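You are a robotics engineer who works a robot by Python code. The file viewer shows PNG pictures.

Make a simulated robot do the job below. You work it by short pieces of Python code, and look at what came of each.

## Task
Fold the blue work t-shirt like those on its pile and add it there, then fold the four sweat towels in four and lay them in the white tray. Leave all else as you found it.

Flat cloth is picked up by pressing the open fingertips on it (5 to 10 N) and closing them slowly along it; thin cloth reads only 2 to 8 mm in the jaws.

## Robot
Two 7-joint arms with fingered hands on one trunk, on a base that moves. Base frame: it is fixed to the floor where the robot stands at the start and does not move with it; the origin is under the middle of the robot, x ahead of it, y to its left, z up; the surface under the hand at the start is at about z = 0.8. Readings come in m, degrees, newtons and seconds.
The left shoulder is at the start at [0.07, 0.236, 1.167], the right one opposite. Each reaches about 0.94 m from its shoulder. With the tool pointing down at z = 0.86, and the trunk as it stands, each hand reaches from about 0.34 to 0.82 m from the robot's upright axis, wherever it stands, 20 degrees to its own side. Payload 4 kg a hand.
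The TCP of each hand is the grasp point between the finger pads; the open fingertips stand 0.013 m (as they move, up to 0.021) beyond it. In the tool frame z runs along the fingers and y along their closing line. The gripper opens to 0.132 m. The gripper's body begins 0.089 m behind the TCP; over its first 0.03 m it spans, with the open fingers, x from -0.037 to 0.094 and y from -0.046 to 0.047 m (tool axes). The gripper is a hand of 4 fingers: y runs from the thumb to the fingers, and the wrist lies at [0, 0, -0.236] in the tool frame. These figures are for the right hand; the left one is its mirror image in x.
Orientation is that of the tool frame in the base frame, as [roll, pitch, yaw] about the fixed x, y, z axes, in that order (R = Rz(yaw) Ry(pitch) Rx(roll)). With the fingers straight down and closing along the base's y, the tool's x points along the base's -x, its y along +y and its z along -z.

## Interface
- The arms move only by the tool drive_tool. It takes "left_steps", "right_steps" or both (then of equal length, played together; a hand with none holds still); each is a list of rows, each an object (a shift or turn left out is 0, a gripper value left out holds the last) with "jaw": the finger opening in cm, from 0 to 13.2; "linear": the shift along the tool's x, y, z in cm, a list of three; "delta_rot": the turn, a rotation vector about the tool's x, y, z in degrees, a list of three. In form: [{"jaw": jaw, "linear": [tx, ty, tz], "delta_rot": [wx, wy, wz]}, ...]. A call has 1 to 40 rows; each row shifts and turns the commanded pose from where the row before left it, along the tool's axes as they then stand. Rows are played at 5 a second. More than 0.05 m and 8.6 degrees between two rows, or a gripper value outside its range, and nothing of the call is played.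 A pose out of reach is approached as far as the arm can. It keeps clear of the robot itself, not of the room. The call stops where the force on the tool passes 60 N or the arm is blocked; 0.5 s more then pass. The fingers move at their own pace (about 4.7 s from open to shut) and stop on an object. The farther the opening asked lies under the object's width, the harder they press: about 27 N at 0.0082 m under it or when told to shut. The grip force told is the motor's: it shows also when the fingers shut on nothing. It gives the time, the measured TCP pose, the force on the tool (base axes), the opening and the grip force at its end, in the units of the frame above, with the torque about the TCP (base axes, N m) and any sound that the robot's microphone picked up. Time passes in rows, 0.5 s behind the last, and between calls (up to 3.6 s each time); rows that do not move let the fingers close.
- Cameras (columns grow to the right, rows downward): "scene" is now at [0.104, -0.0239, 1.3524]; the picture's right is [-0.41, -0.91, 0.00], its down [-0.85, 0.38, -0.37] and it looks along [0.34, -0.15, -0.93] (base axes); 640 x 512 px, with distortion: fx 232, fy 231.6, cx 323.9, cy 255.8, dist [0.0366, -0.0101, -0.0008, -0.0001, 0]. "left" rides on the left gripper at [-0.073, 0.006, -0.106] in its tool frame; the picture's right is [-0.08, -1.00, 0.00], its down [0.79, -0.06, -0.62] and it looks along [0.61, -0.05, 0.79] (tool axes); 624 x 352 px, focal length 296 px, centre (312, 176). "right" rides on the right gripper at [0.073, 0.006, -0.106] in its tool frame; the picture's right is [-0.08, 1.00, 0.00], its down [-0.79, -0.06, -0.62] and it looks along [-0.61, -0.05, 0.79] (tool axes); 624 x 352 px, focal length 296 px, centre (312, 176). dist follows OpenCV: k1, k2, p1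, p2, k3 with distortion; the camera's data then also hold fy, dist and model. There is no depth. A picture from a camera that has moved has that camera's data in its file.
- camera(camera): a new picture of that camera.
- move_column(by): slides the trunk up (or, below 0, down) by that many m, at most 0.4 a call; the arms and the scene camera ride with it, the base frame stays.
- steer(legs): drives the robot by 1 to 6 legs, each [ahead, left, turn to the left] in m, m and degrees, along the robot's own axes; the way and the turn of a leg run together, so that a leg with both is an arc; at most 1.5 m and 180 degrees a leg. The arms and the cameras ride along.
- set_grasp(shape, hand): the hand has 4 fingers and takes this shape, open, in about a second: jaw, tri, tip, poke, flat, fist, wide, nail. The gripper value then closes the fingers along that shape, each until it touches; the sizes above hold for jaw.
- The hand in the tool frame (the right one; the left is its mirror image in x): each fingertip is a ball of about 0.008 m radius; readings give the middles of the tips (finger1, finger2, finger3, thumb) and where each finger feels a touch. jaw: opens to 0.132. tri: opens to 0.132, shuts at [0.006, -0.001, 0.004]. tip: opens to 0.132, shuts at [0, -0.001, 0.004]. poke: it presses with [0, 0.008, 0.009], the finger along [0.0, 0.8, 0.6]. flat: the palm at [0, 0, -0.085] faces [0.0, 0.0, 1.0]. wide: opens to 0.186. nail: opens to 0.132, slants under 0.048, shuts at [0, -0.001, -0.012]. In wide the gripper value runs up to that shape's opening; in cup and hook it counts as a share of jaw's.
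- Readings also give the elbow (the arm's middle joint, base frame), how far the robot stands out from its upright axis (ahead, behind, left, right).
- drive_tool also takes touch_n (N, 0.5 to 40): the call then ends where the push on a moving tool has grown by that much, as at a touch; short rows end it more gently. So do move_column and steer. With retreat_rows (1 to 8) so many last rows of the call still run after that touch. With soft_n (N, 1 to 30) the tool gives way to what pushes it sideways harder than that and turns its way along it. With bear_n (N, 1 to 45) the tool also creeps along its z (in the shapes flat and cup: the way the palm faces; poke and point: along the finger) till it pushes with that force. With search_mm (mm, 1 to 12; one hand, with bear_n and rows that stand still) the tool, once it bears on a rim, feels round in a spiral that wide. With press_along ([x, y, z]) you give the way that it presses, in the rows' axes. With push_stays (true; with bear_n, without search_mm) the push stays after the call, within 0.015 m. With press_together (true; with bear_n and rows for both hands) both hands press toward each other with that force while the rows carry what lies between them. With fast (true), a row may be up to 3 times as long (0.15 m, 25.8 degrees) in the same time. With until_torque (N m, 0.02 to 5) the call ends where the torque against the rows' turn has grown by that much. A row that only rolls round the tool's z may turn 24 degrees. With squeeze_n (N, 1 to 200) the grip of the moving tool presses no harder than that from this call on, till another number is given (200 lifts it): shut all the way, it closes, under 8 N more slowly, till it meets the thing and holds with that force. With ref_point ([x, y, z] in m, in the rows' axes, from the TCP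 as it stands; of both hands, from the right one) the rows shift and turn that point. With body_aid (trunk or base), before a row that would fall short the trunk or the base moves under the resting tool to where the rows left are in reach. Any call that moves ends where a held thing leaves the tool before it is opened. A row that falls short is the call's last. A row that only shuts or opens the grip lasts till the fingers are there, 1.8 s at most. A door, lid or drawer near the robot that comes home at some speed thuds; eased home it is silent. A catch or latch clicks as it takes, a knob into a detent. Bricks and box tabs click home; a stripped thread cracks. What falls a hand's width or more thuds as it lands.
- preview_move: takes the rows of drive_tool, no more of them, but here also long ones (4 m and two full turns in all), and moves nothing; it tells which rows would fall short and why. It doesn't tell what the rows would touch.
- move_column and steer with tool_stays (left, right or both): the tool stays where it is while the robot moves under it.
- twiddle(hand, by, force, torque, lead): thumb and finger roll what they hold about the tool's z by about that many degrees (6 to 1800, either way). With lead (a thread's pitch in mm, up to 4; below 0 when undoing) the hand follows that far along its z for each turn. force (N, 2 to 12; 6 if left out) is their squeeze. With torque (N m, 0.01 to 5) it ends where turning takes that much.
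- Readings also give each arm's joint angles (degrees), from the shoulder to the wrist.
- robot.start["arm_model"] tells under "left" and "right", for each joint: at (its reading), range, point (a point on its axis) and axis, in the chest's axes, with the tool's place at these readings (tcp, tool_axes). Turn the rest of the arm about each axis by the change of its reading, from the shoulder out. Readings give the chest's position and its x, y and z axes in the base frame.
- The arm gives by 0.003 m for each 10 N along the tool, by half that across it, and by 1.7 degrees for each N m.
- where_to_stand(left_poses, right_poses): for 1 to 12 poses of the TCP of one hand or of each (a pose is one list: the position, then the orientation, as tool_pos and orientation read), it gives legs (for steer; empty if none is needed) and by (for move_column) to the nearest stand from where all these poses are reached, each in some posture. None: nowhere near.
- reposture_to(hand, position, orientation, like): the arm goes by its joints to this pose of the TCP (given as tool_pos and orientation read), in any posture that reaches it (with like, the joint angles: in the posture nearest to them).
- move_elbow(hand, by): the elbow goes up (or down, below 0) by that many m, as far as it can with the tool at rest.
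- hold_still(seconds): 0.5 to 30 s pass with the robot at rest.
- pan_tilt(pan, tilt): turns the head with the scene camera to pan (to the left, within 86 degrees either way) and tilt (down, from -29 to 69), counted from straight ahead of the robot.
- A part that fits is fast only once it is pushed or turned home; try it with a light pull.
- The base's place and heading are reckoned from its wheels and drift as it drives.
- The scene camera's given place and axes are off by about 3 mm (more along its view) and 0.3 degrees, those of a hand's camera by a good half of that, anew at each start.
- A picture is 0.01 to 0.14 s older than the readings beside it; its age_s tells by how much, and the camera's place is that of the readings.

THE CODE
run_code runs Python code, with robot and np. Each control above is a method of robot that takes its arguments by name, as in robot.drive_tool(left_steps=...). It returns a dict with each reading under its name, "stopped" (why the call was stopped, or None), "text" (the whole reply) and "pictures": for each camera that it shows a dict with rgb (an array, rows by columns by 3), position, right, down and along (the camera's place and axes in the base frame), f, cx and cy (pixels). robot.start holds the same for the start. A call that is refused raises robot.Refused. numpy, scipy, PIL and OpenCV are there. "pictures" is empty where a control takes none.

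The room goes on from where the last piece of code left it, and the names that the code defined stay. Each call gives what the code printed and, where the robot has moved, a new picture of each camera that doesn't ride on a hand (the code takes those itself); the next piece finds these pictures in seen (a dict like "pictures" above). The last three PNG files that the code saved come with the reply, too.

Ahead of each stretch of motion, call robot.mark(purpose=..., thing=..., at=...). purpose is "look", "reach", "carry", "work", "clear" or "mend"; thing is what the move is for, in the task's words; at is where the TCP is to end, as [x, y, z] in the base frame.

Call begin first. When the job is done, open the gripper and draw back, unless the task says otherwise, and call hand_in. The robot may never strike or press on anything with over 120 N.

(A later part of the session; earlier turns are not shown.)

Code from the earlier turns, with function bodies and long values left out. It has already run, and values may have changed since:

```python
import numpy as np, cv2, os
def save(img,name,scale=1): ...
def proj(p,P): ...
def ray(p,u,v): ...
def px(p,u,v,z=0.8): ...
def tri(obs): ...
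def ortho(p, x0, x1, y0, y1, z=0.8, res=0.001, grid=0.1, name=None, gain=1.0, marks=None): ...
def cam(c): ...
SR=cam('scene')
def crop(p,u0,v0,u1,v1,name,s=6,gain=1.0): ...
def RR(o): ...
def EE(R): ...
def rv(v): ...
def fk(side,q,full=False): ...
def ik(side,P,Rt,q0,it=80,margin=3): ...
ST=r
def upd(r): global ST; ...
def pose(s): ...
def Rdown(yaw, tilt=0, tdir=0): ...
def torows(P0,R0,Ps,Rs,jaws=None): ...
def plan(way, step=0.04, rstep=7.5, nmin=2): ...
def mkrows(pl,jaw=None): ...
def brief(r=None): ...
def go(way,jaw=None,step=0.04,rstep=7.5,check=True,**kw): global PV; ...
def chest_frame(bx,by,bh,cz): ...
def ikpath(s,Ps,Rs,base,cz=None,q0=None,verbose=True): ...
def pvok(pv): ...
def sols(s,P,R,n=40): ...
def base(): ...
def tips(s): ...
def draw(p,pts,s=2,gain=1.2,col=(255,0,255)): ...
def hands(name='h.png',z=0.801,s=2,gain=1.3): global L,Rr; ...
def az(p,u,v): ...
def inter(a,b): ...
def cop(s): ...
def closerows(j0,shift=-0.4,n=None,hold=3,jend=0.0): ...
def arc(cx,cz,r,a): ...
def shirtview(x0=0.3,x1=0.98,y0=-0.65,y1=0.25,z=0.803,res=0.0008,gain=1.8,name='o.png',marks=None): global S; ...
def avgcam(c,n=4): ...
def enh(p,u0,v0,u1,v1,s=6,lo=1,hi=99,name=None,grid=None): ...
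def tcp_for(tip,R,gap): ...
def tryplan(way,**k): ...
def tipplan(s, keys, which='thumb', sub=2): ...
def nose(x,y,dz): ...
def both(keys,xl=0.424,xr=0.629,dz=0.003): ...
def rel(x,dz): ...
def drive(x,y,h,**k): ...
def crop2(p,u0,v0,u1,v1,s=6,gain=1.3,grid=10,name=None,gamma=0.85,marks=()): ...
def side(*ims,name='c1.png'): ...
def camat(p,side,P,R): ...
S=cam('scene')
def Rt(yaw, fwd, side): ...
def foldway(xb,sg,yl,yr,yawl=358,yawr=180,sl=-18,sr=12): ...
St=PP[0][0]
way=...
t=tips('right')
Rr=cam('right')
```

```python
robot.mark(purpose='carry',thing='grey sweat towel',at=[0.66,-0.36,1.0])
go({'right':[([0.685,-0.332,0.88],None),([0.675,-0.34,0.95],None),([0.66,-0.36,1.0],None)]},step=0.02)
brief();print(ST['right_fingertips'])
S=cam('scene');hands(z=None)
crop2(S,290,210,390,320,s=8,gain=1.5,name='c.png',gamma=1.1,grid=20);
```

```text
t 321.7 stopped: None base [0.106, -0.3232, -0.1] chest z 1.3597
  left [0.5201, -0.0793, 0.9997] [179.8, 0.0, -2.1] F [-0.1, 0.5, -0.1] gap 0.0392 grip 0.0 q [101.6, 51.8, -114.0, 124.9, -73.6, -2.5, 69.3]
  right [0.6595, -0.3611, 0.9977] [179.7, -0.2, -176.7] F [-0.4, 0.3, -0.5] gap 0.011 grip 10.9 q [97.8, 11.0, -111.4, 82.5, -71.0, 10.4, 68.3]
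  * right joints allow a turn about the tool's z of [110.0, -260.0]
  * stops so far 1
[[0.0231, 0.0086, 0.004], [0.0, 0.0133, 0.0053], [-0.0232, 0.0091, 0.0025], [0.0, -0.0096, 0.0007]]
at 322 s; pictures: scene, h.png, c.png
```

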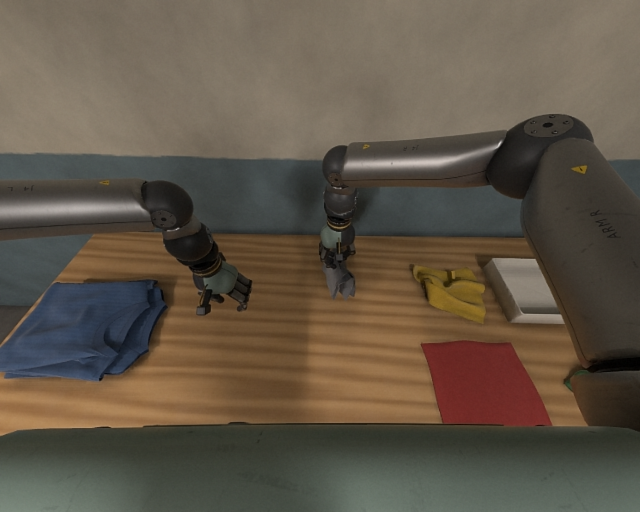

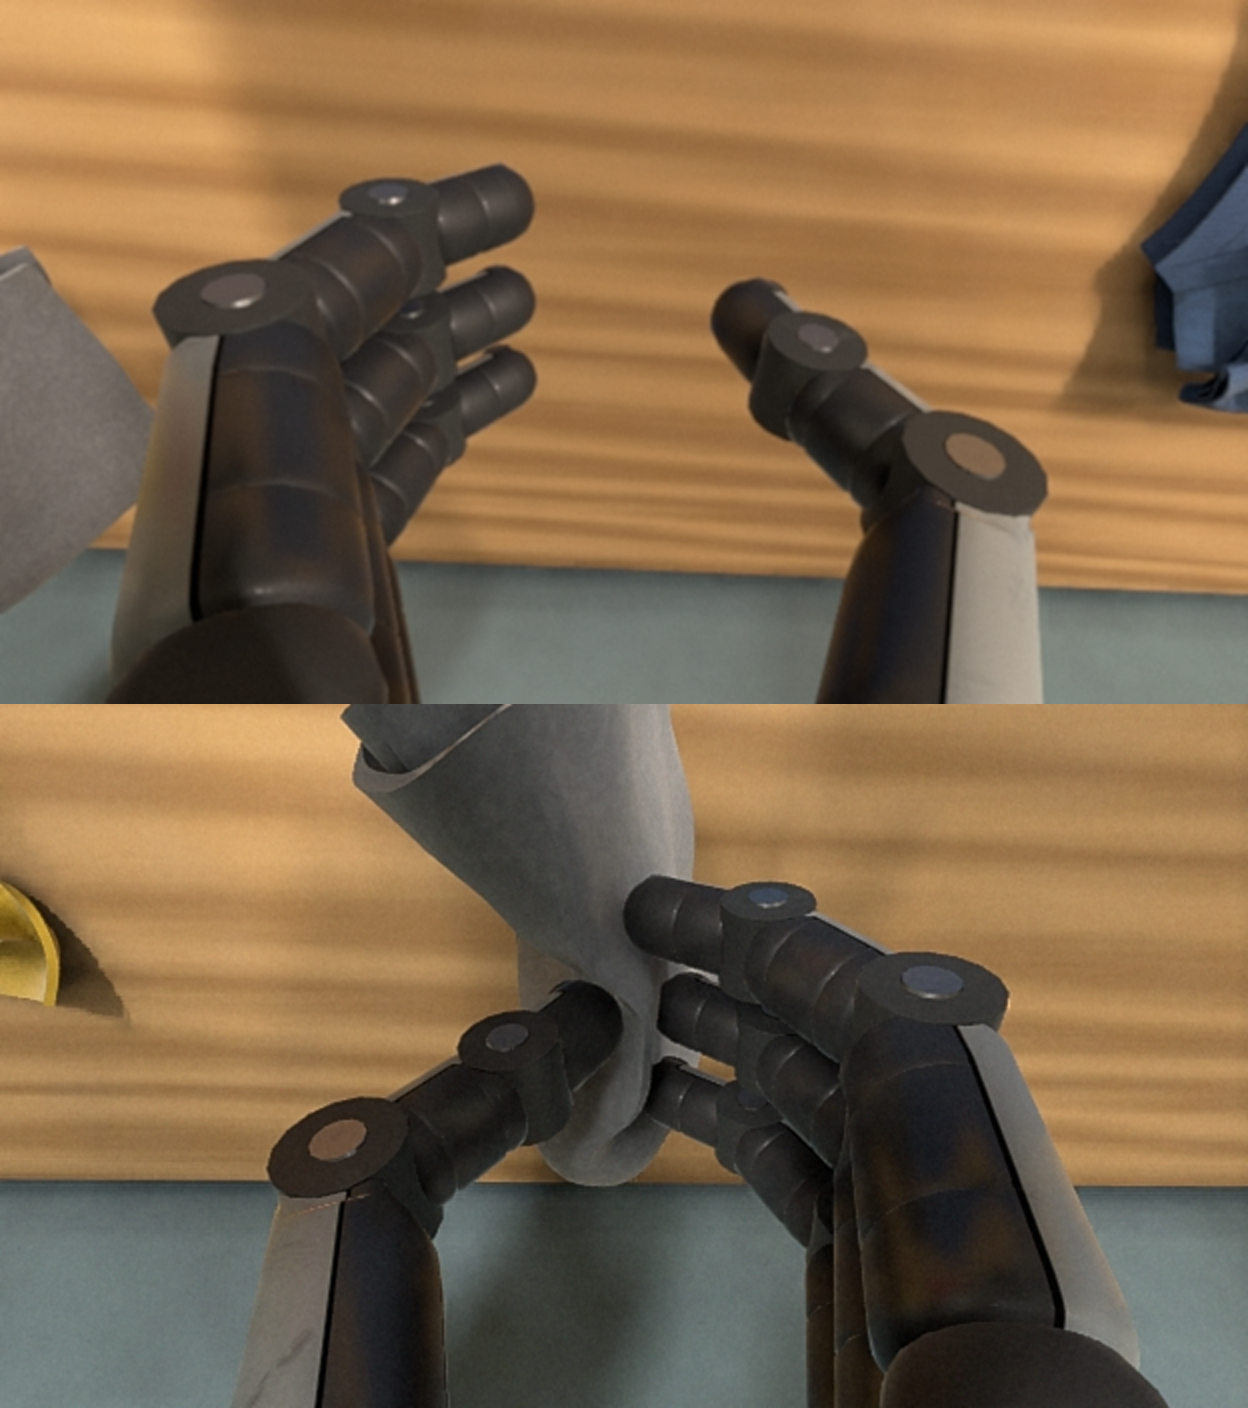

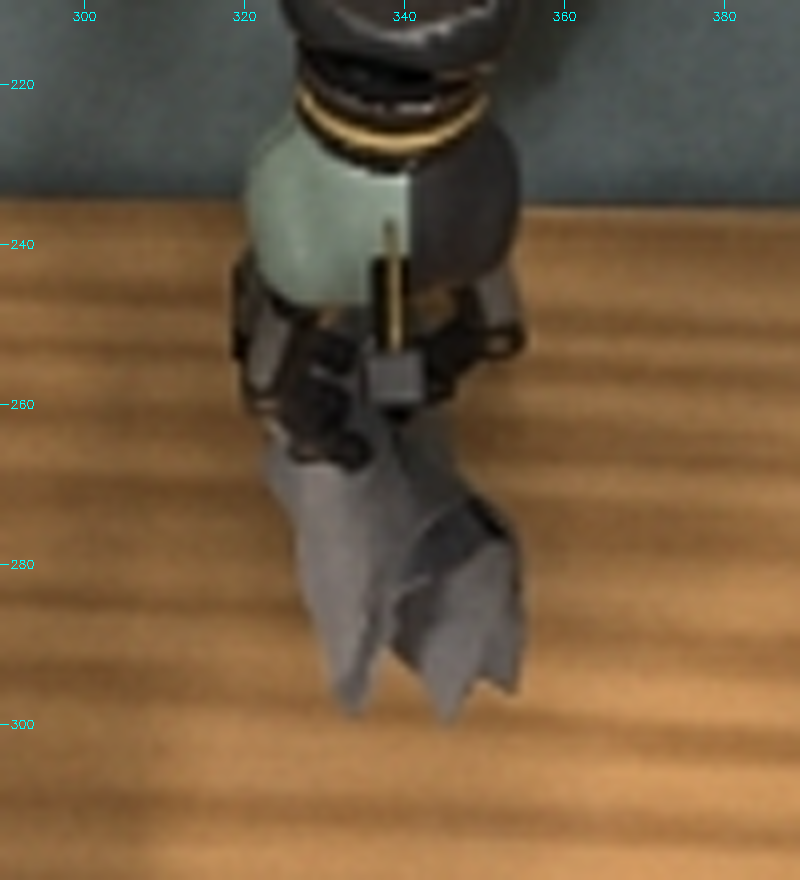

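```python
robot.mark(purpose='carry',thing='grey sweat towel to the white tray',at=[0.65,-1.14,0.83])
go({'right':[([0.70,-0.48,1.03],Rdown(91)),([0.74,-0.66,1.04],Rdown(90))],'left':[([0.49,-0.12,0.99],Rdown(225)),([0.46,-0.16,0.98],Rdown(182))]},step=0.03)
drive(0.0,-0.78,0.0)
brief()
S=avgcam('scene',2);Rr=cam('right')
save(draw(Rr,[],2,1.3),'r.png')
ortho(S,0.15,0.95,-1.35,-0.5,z=0.802,res=0.0008,grid=0.05,name='o.png',gain=1.3);
```

```text
t 328.9 stopped: None base [-0.0083, -0.7796, -0.2] chest z 1.3602
  left [0.3505, -0.6209, 0.9801] [179.9, 0.1, -87.5] F [-0.2, 0.4, 0.0] gap 0.0392 grip 0.1 q [98.9, 37.7, -115.5, 133.2, -70.5, -8.2, 5.1]
  right [0.6295, -1.1207, 1.0415] [-179.8, -0.1, -179.9] F [-0.2, -0.1, -0.3] gap 0.011 grip 10.9 q [106.7, 34.0, -126.0, 69.2, -69.9, 22.0, 34.6]
  * stops so far 1
at 329 s; pictures: scene, r.png, o.png
```

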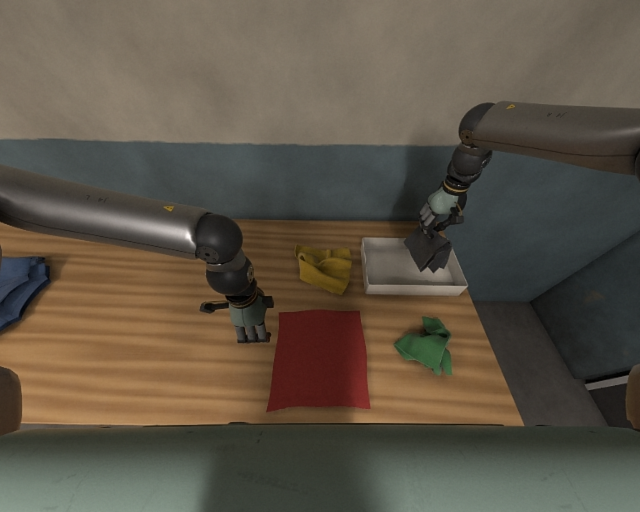

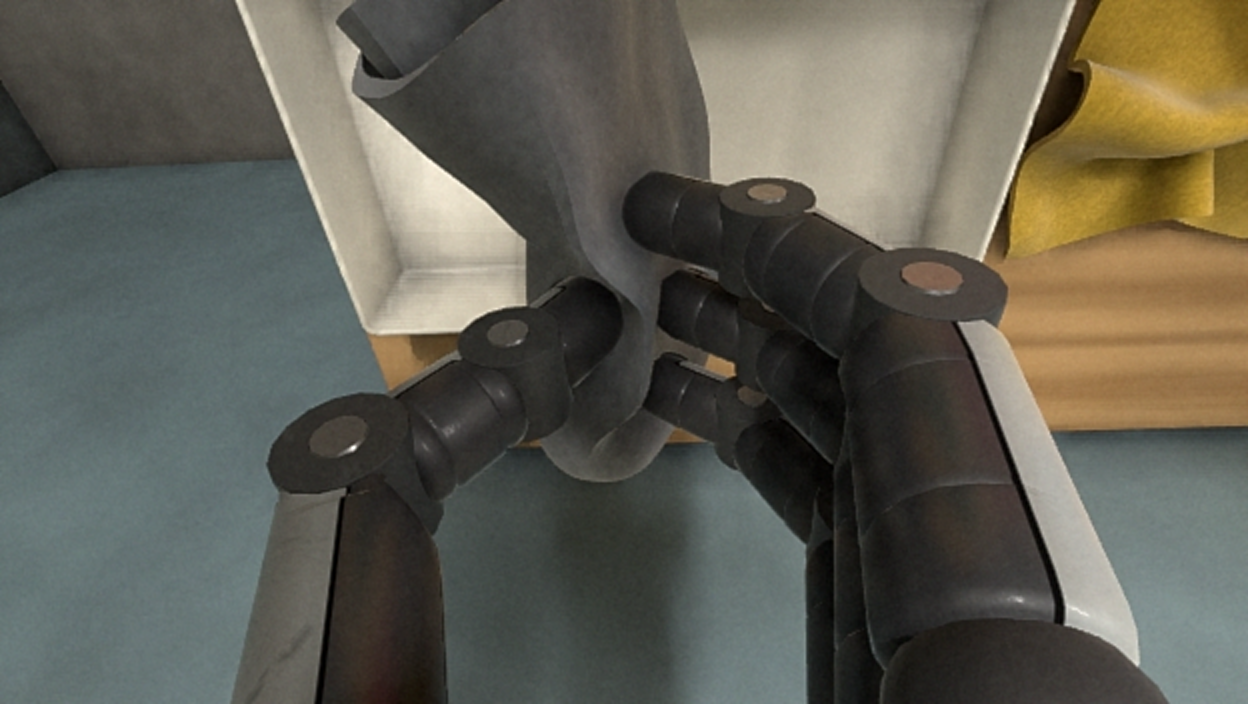

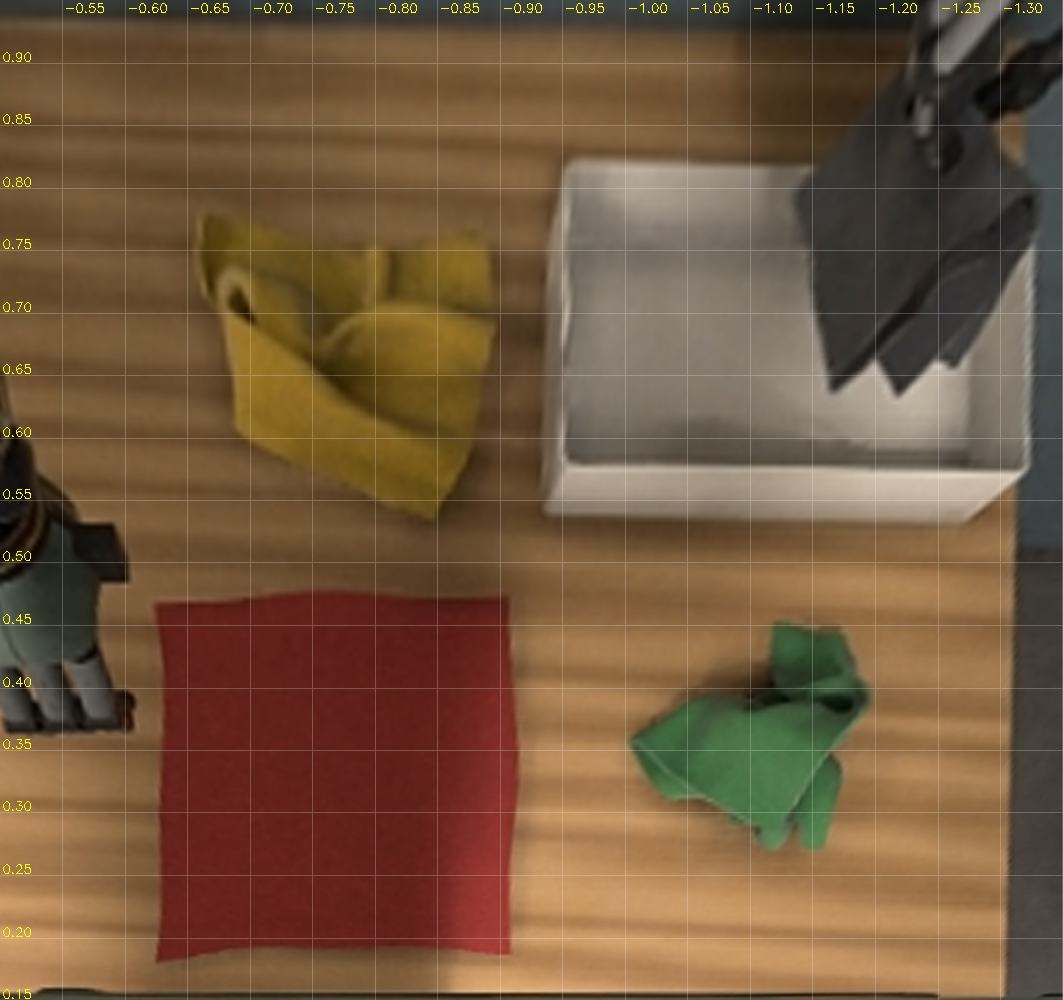

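```python
print(px(Rr,184,166,0.865),px(Rr,200,134,0.803),px(Rr,493,127,0.865))
K=[(-1.20,1.005,0),(-1.243,0.958,0),(-1.232,0.932,-4),(-1.195,0.920,-14),(-1.155,0.893,-28),(-1.128,0.860,-38)]
way={'right':[([0.648,y,z],Rt(83 if i<3 else 86,4,t)) for i,(y,z,t) in enumerate(K)]}
tryplan(way)
go(way,step=0.02,rstep=5)
brief()
S=avgcam('scene',2);Rr=cam('right')
save(draw(Rr,[],2,1.3),'r.png')
ortho(S,0.48,0.88,-1.35,-0.9,z=0.81,res=0.0005,grid=0.05,name='o.png',gain=1.3);
```

```text
[ 0.75081498 -1.28229094  0.865     ] [ 0.743388  -1.2797844  0.803    ] [ 0.72419923 -0.9345327   0.865     ]
11 every row is in reach
t 335.5 stopped: None base [-0.0084, -0.7797, -0.2] chest z 1.362
  left [0.3505, -0.6206, 0.9799] [179.8, 0.1, -87.5] F [-0.4, 0.1, 0.1] gap 0.0392 grip 0.1 q [98.6, 37.6, -115.6, 133.0, -70.4, -8.5, 5.0]
  right [0.6484, -1.1274, 0.8597] [-142.3, 6.3, 178.1] F [0.2, -0.4, -0.7] gap 0.0068 grip 11.4 q [74.7, 2.0, -132.3, 28.2, -73.4, -5.4, 41.3]
  * right joints allow a turn about the tool's z of [150.0, -220.0]
  * stops so far 1
at 335 s; pictures: scene, r.png, o.png
```

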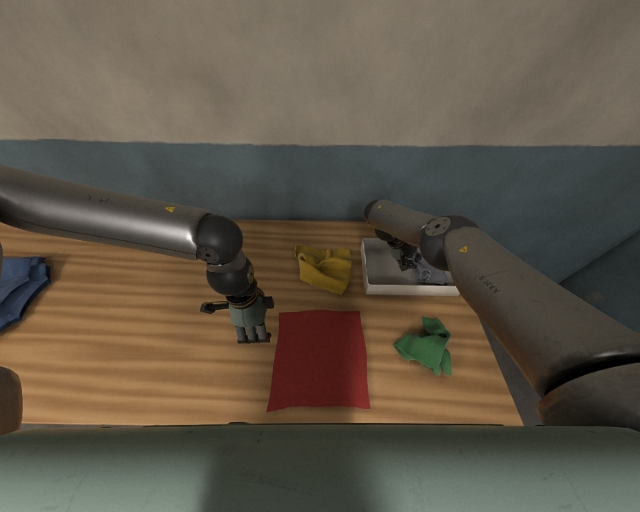

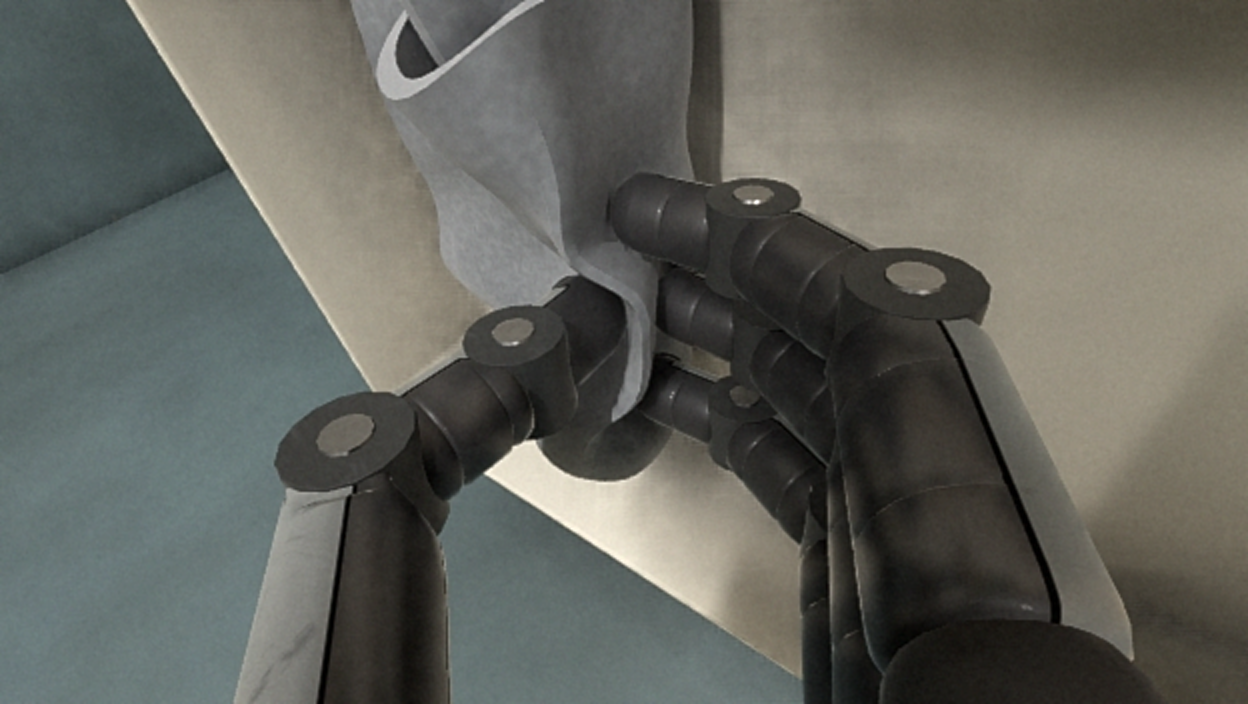

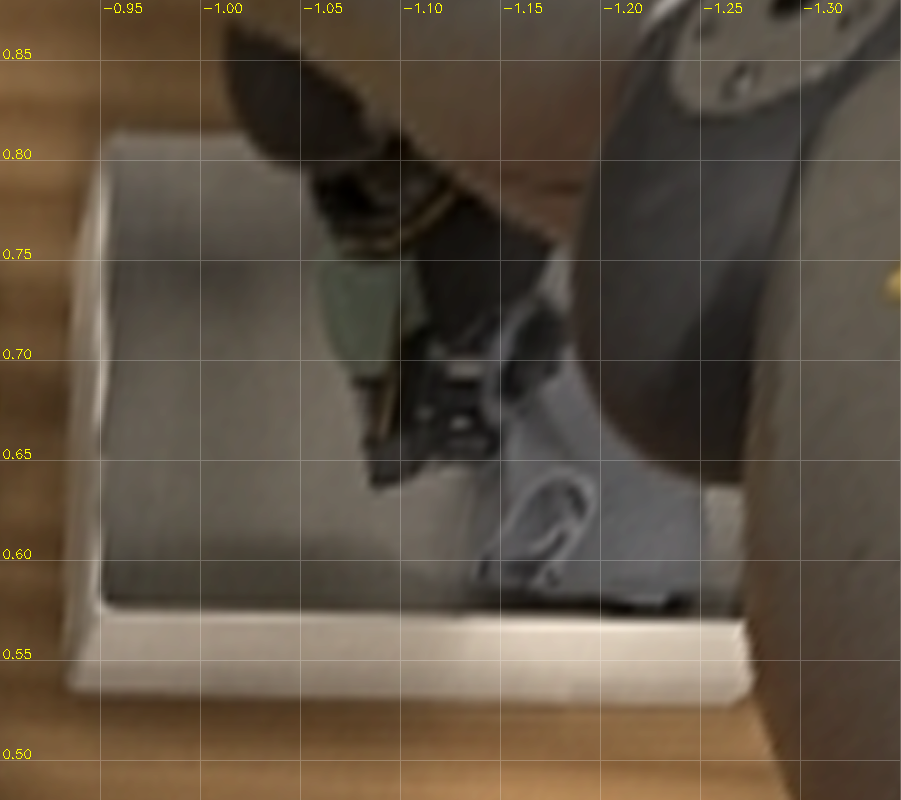

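```python
way={'right':[([0.649,-1.112,0.848],Rt(87,4,-45)),([0.650,-1.095,0.838],Rt(88,4,-49))]}
go(way,step=0.012,rstep=4)
brief()
S=avgcam('scene',2);Rr=cam('right')
save(draw(Rr,[],2,1.3),'r.png')
ortho(S,0.48,0.88,-1.35,-0.9,z=0.81,res=0.0005,grid=0.05,name='o.png',gain=1.3);
```

```text
t 339.0 stopped: None base [-0.0083, -0.7797, -0.2] chest z 1.3596
  left [0.3508, -0.6202, 0.9796] [179.8, 0.1, -87.5] F [-0.2, 0.4, 0.0] gap 0.0392 grip 0.1 q [98.9, 37.7, -115.5, 133.2, -70.6, -8.1, 5.1]
  right [0.6503, -1.0949, 0.8383] [-131.0, 4.8, -179.5] F [0.2, -0.2, -0.4] gap 0.0068 grip 10.7 q [56.4, 2.9, -61.4, 21.4, -44.5, -82.1, -14.0]
  * right joints allow a turn about the tool's z of [270.0, -160.0]
  * stops so far 1
at 339 s; pictures: scene, r.png, o.png
```

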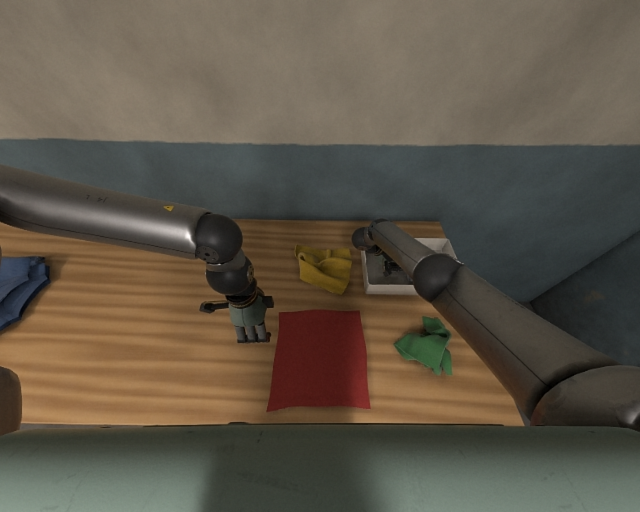

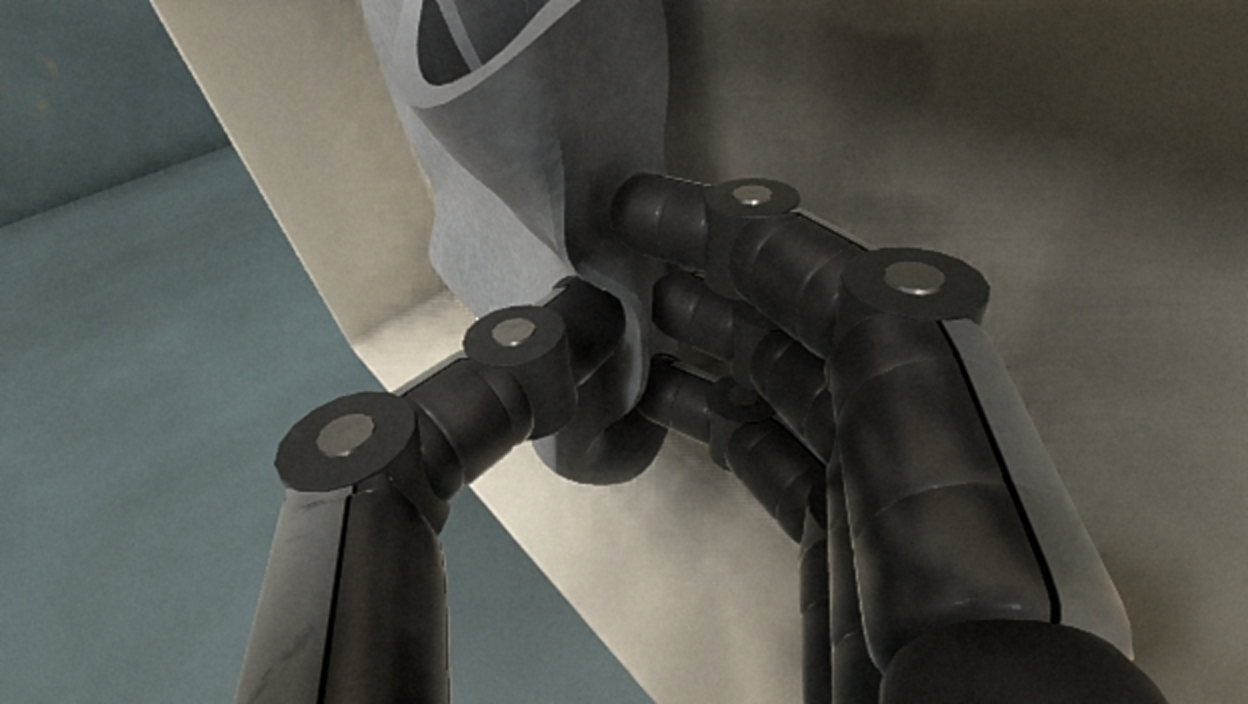

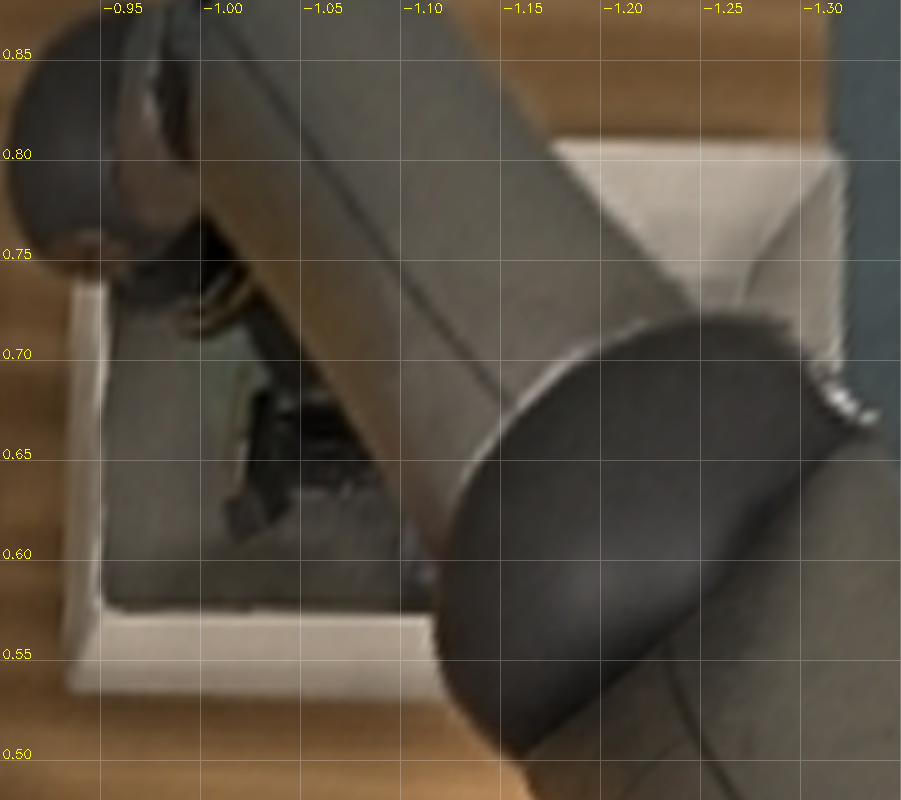

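```python
tr=tips('right')[1];Rq=pose('right')[1]
rr=tipplan('right',[(tr,1.8,Rq),(tr+[0,0.003,0.001],3.2,Rq),(tr+[0,0.035,0.006],3.6,Rq),(tr+[-0.005,0.05,0.05],3.6,Rt(88,4,-40))],'fingers',sub=3)
robot.mark(purpose='clear',thing='grey sweat towel',at=[0.645,-1.06,0.90])
print(pvok(robot.preview_move(right_steps=rr)))
upd(robot.drive_tool(right_steps=rr))
brief()
S=avgcam('scene',2);Rr=cam('right')
save(draw(Rr,[],2,1.3),'r.png')
```

```text
True
t 342.3 stopped: None base [-0.0084, -0.7797, -0.2] chest z 1.3596
  left [0.3507, -0.6203, 0.9796] [179.8, 0.1, -87.5] F [-0.2, 0.4, -0.1] gap 0.0392 grip 0.0 q [98.9, 37.7, -115.5, 133.2, -70.6, -8.1, 5.1]
  right [0.6438, -1.057, 0.8945] [-140.2, 5.0, 179.6] F [0.0, -0.4, -0.5] gap 0.0344 grip 0.1 q [54.5, 5.4, -37.8, 35.7, -75.0, -96.4, 5.3]
  * right joints allow a turn about the tool's z of [310.0, -200.0]
  * stops so far 1
at 342 s; pictures: scene, r.png
```

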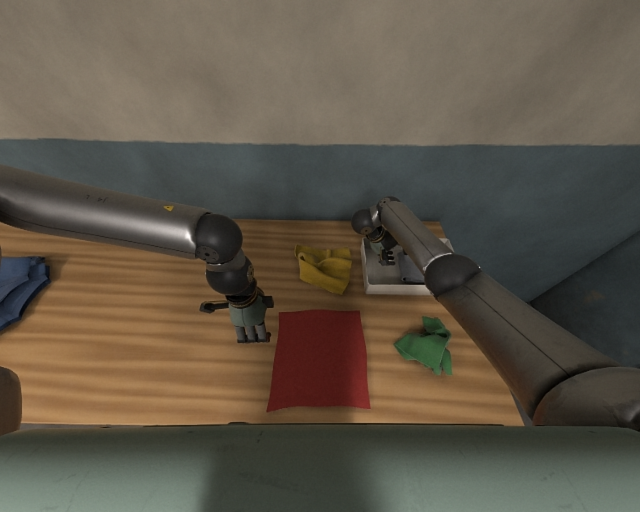

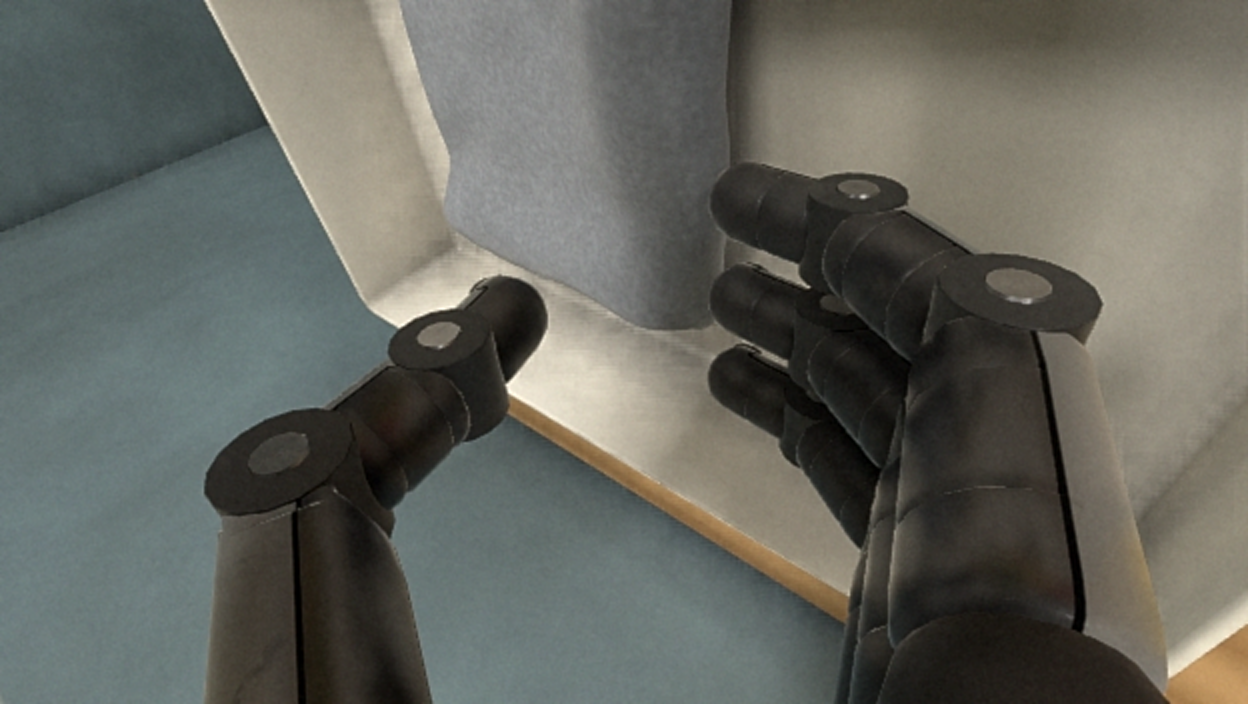

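```python
way={'right':[([0.60,-1.03,0.97],Rdown(100,22,-80)),([0.46,-0.93,0.96],Rdown(140,6,-80)),([0.33,-0.862,0.865],Rdown(180))],'left':[([0.345,-0.635,0.96],Rdown(181)),([0.338,-0.66,0.92],Rdown(180)),([0.33,-0.684,0.862],Rdown(180))]}
pl=plan(way);rows=mkrows(pl,{'left':4.0,'right':4.0});pv=robot.preview_move(**rows);print(pv['text'])
ikpath('right',pl['right'][0],pl['right'][1],base())
```

```text
right hand would fall short: row 4, 5, 6, 7, 9 (row 4: joint 6 at its end (1 is at the shoulder); short by 0.017 m and 5.0 degrees; another posture of the arm reaches the last pose; with body_aid the robot looks for a place from which the rows are in reach)
left fingertips at the last pose, as now bent (base frame): [[0.302, -0.661, 0.857], [0.302, -0.684, 0.857], [0.302, -0.707, 0.857], [0.359, -0.684, 0.858]]
right fingertips at the last pose, as now bent (base frame): [[0.304, -0.885, 0.859], [0.304, -0.862, 0.859], [0.304, -0.839, 0.859], [0.357, -0.862, 0.86]]
right [ 0.637 -1.053  0.913] [  50.    4.  -22.   43.  -81. -108.    2.] 0.0
right [ 0.623 -1.045  0.947] [  47.    2.  -10.   49.  -81. -112.  -10.] 0.0272
right [ 0.607 -1.034  0.968] [  44.    1.   -1.   56.  -81. -112.  -20.] 0.0526
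right [ 0.588 -1.022  0.97 ] [  27.   10.  -19.   91.   -9. -112.  -84.] 0.022
right [ 0.565 -1.005  0.969] [  22.    8.  -17.   96.   -9. -112.  -91.] 0.0293
right [ 0.541 -0.987  0.968] [  17.    7.  -16.  102.   -9. -112.  -98.] 0.0365
right [ 0.514 -0.967  0.966] [  13.    5.  -15.  107.   -9. -112. -104.] 0.043
right [ 0.488 -0.948  0.963] [   8.    3.  -14.  112.   -9. -112. -110.] 0.0484
right [ 0.463 -0.932  0.96 ] [   3.    2.  -14.  115.   -9. -112. -117.] 0.0526
right [ 0.438 -0.917  0.954] [  -0.    1.  -16.  119.   -9. -112. -123.] 0.05
right [ 0.414 -0.904  0.941] [  -3.    1.  -18.  121.   -9. -112. -128.] 0.0419
right [ 0.39  -0.891  0.924] [  -6.    1.  -20.  122.   -9. -112. -133.] 0.0298
right [ 0.366 -0.878  0.902] [  -8.    2.  -23.  122.   -7. -112. -139.] 0.0152
right [ 0.342 -0.867  0.878] [ -10.    2.  -25.  121.   -8. -112. -144.] 0.0
right [ 0.33  -0.862  0.865] [ -12.    2.  -25.  121.   -9. -109. -146.] 0.0
at 342 s; pictures: scene
```

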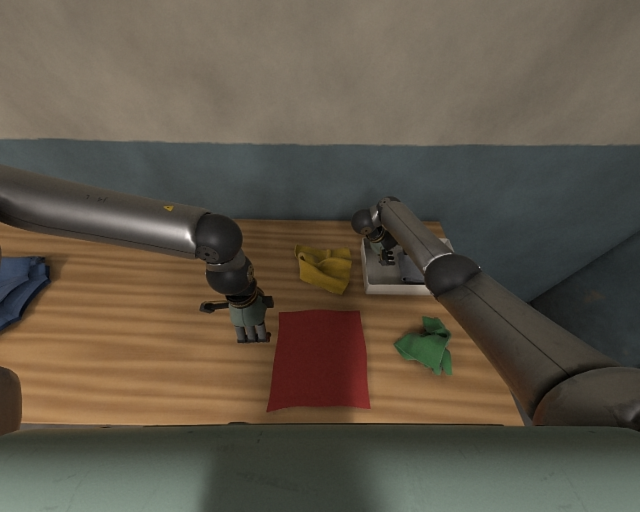

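```python
for w in ([([0.64,-1.06,0.93],Rdown(95,15,-80)),([0.60,-1.04,0.96],Rdown(105,0,-80)),([0.46,-0.93,0.95],Rdown(140)),([0.33,-0.862,0.865],Rdown(180))],
          [([0.63,-1.06,0.92],Rdown(95,10,-120)),([0.58,-1.04,0.93],Rdown(105,12,180)),([0.46,-0.93,0.92],Rdown(140,10,180)),([0.33,-0.862,0.865],Rdown(180))],
          [([0.63,-1.06,0.975],Rdown(95,22,-80))]):
    pl=plan({'right':w});pv=robot.preview_move(**mkrows(pl));print(pv['text'].split('\n')[0]);print([k for k in pv if k not in ('text','pictures')])
print(ST['right_elbow'])
q,_=ikpath('right',[[0.38,-0.885,0.97]],[Rdown(180)],base(),q0=[100,38,-116,130,-68,-8,5])
```

```text
right hand would fall short: row 8, 9, 10, 11, 12 (row 8: joint 6 at its end (1 is at the shoulder); short by 0.03 m and 7.0 degrees; another posture of the arm reaches the last pose; with body_aid the robot looks for a place from which the rows are in reach)
['stopped', 'right hand would fall short', 'right fingertips at the last pose, as now bent (base frame)']
right hand would fall short: row 7, 8, 9, 10 (row 7: joint 6 at its end (1 is at the shoulder); short by 0.02 m and 5.0 degrees; another posture of the arm reaches the last pose; with body_aid the robot looks for a place from which the rows are in reach)
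['stopped', 'right hand would fall short', 'right fingertips at the last pose, as now bent (base frame)']
every row is in reach
['stopped', 'every row is in reach', 'right fingertips at the last pose, as now bent (base frame)']
[0.36, -1.0322, 1.1779]
right [ 0.38  -0.885  0.97 ] [  98.   26. -115.  123.  -68.   -5.    4.] 0.0001
at 342 s; pictures: scene
```

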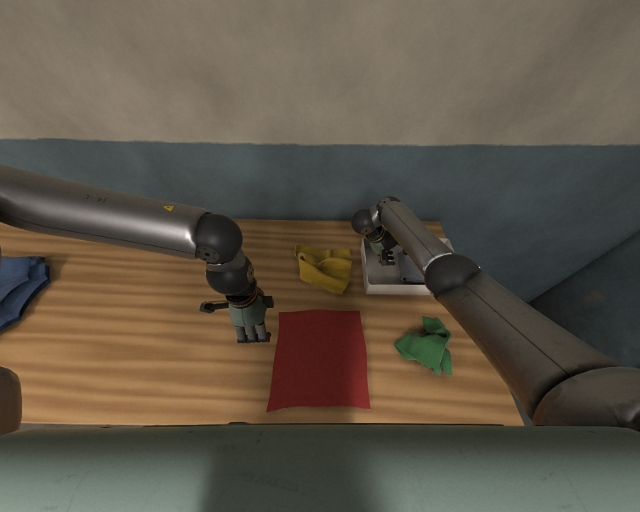

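```python
go({'right':[([0.63,-1.06,0.975],Rdown(95,22,-80))]},jaw=4.0)
Rr=cam('right');save(draw(Rr,[],2,1.3),'r.png')
q0=np.array(ST['right_joint angles']);print(q0)
c,Rb=chest_frame(*base(),ST['chest position'][2])
for t in np.linspace(0,1,6):
    f=fk('right',q0+(q-q0)*t);print(np.round(c+Rb@f[0],3),np.round(Rb@f[1][:,2],2))
ortho(Rr,0.5,0.8,-1.32,-0.95,z=0.815,res=0.0005,grid=0.05,name='o.png',gain=1.3);
```

```text
[  34.3    9.4  -14.8   81.4  -15.9 -112.9  -73.1]
[ 0.629 -1.061  0.978] [ 0.07 -0.37 -0.93]
[ 0.74  -0.921  1.127] [ 0.7  -0.25 -0.67]
[ 0.715 -0.747  1.204] [ 0.88  0.18 -0.44]
[ 0.606 -0.651  1.155] [ 0.68  0.51 -0.53]
[ 0.485 -0.706  1.04 ] [ 0.34  0.43 -0.84]
[ 0.38  -0.885  0.971] [-0.  0. -1.]
at 345 s; pictures: scene, r.png, o.png
```

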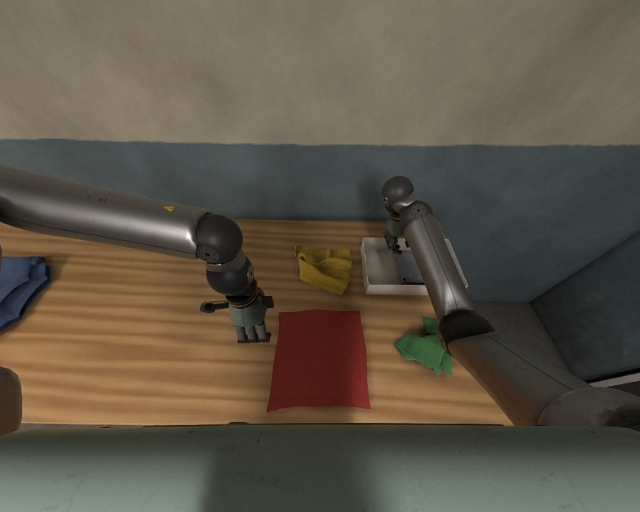

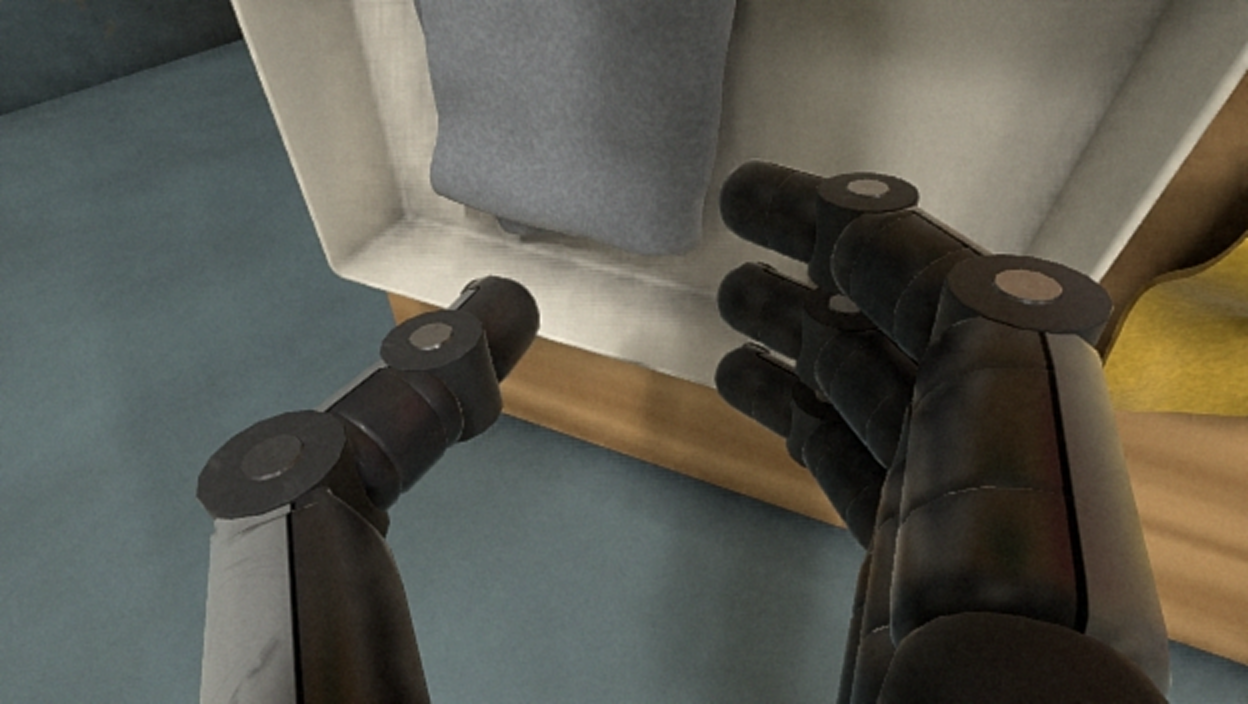

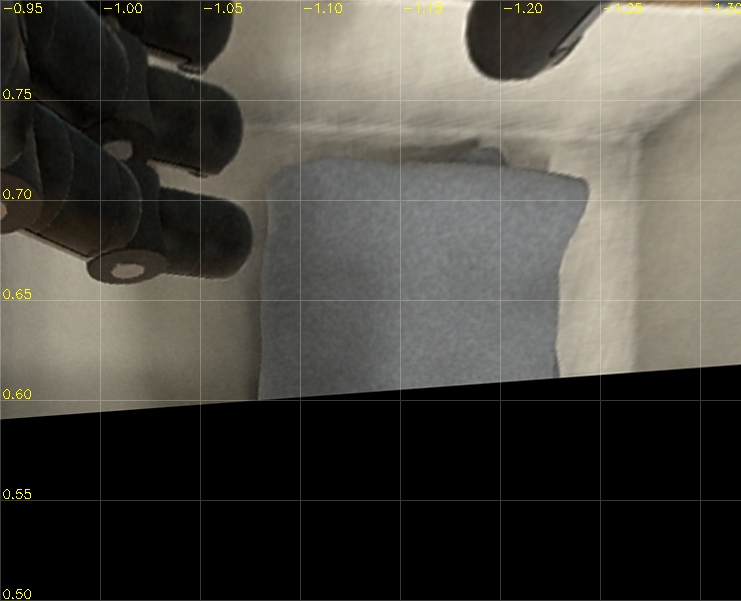

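```python
robot.mark(purpose='reach',thing='red sweat towel',at=[0.33,-0.862,0.825])
try:
    upd(robot.reposture_to(hand='right',position=[0.37,-0.90,0.98],orientation=[float(x) for x in EE(Rdown(180))],like=[float(x) for x in q]))
except robot.Refused as e: print('refused',e)
brief()
S=avgcam('scene',3)
crop2(S,350,225,480,305,s=8,gain=1.3,grid=10,name='c.png');
```

```text
t 349.1 stopped: None base [-0.0083, -0.7797, -0.2] chest z 1.3594
  left [0.3508, -0.6202, 0.9795] [179.8, 0.1, -87.5] F [-0.2, 0.6, 0.1] gap 0.0392 grip 0.1 q [99.0, 37.7, -115.4, 133.2, -70.6, -8.1, 5.1]
  right [0.3698, -0.8995, 0.9803] [179.9, 0.0, -89.8] F [-0.2, 0.2, -0.1] gap 0.038 grip 0.1 q [100.9, 28.4, -116.5, 127.4, -67.2, -4.8, 5.4]
  * stops so far 1
at 349 s; pictures: scene, c.png
```

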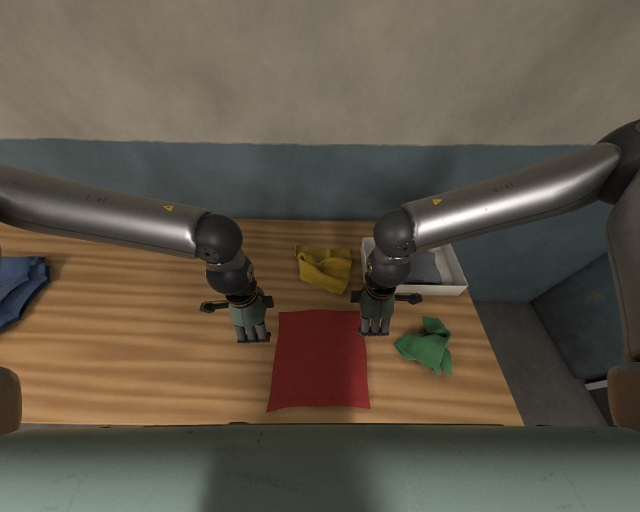

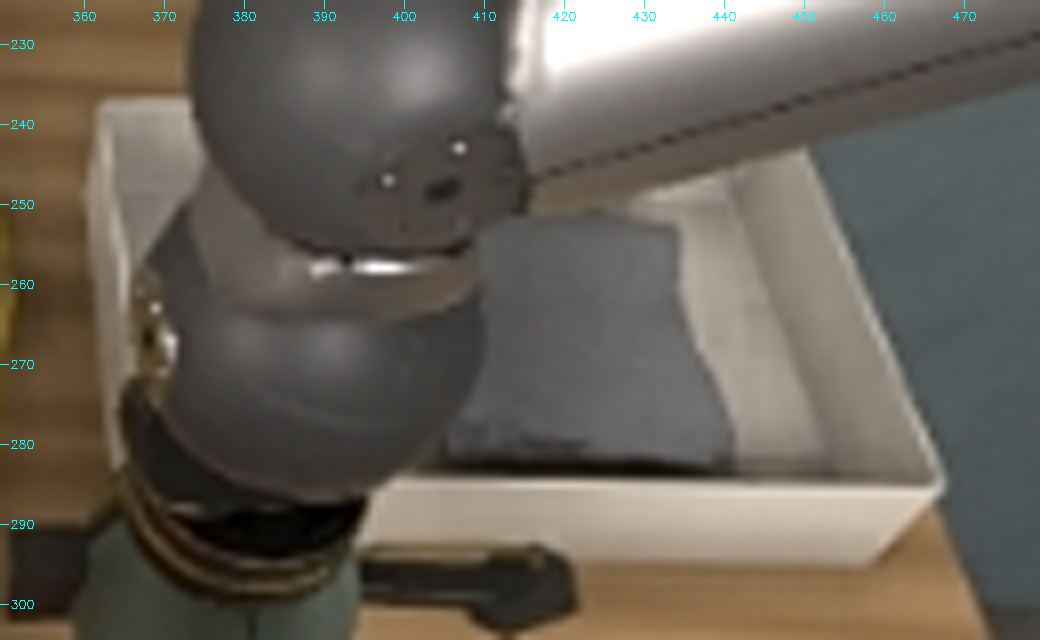

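```python
go({'right':[([0.33,-0.860,0.89],Rdown(180))],'left':[([0.33,-0.686,0.887],Rdown(180))]},jaw=4.0,step=0.03)
brief()
L=cam('left');Rr=cam('right')
ims=[]
for s,p_ in (('left',L),('right',Rr)):
    t=tips(s);t[:,2]=0.803
    ims.append(ortho(p_,0.14,0.52,-0.96,-0.58,z=0.803,res=0.0005,grid=0.05,gain=1.4,marks=t))
save(np.hstack(ims),'o.png')
```

```text
t 350.6 stopped: None base [-0.0083, -0.7797, -0.2] chest z 1.3616
  left [0.3296, -0.6864, 0.8874] [180.0, -0.1, -90.2] F [-0.4, 0.4, -0.1] gap 0.0392 grip 0.1 q [84.8, 23.2, -118.6, 122.2, -65.7, -20.1, 5.8]
  right [0.3296, -0.8604, 0.8896] [-179.7, -0.2, -90.3] F [-0.2, 0.0, 0.0] gap 0.038 grip 0.0 q [87.9, 18.0, -121.4, 121.3, -63.0, -18.1, 9.9]
  * left joints allow a turn about the tool's z of [180.0, -170.0]
  * right joints allow a turn about the tool's z of [160.0, -190.0]
  * stops so far 1
at 351 s; pictures: scene, o.png
```

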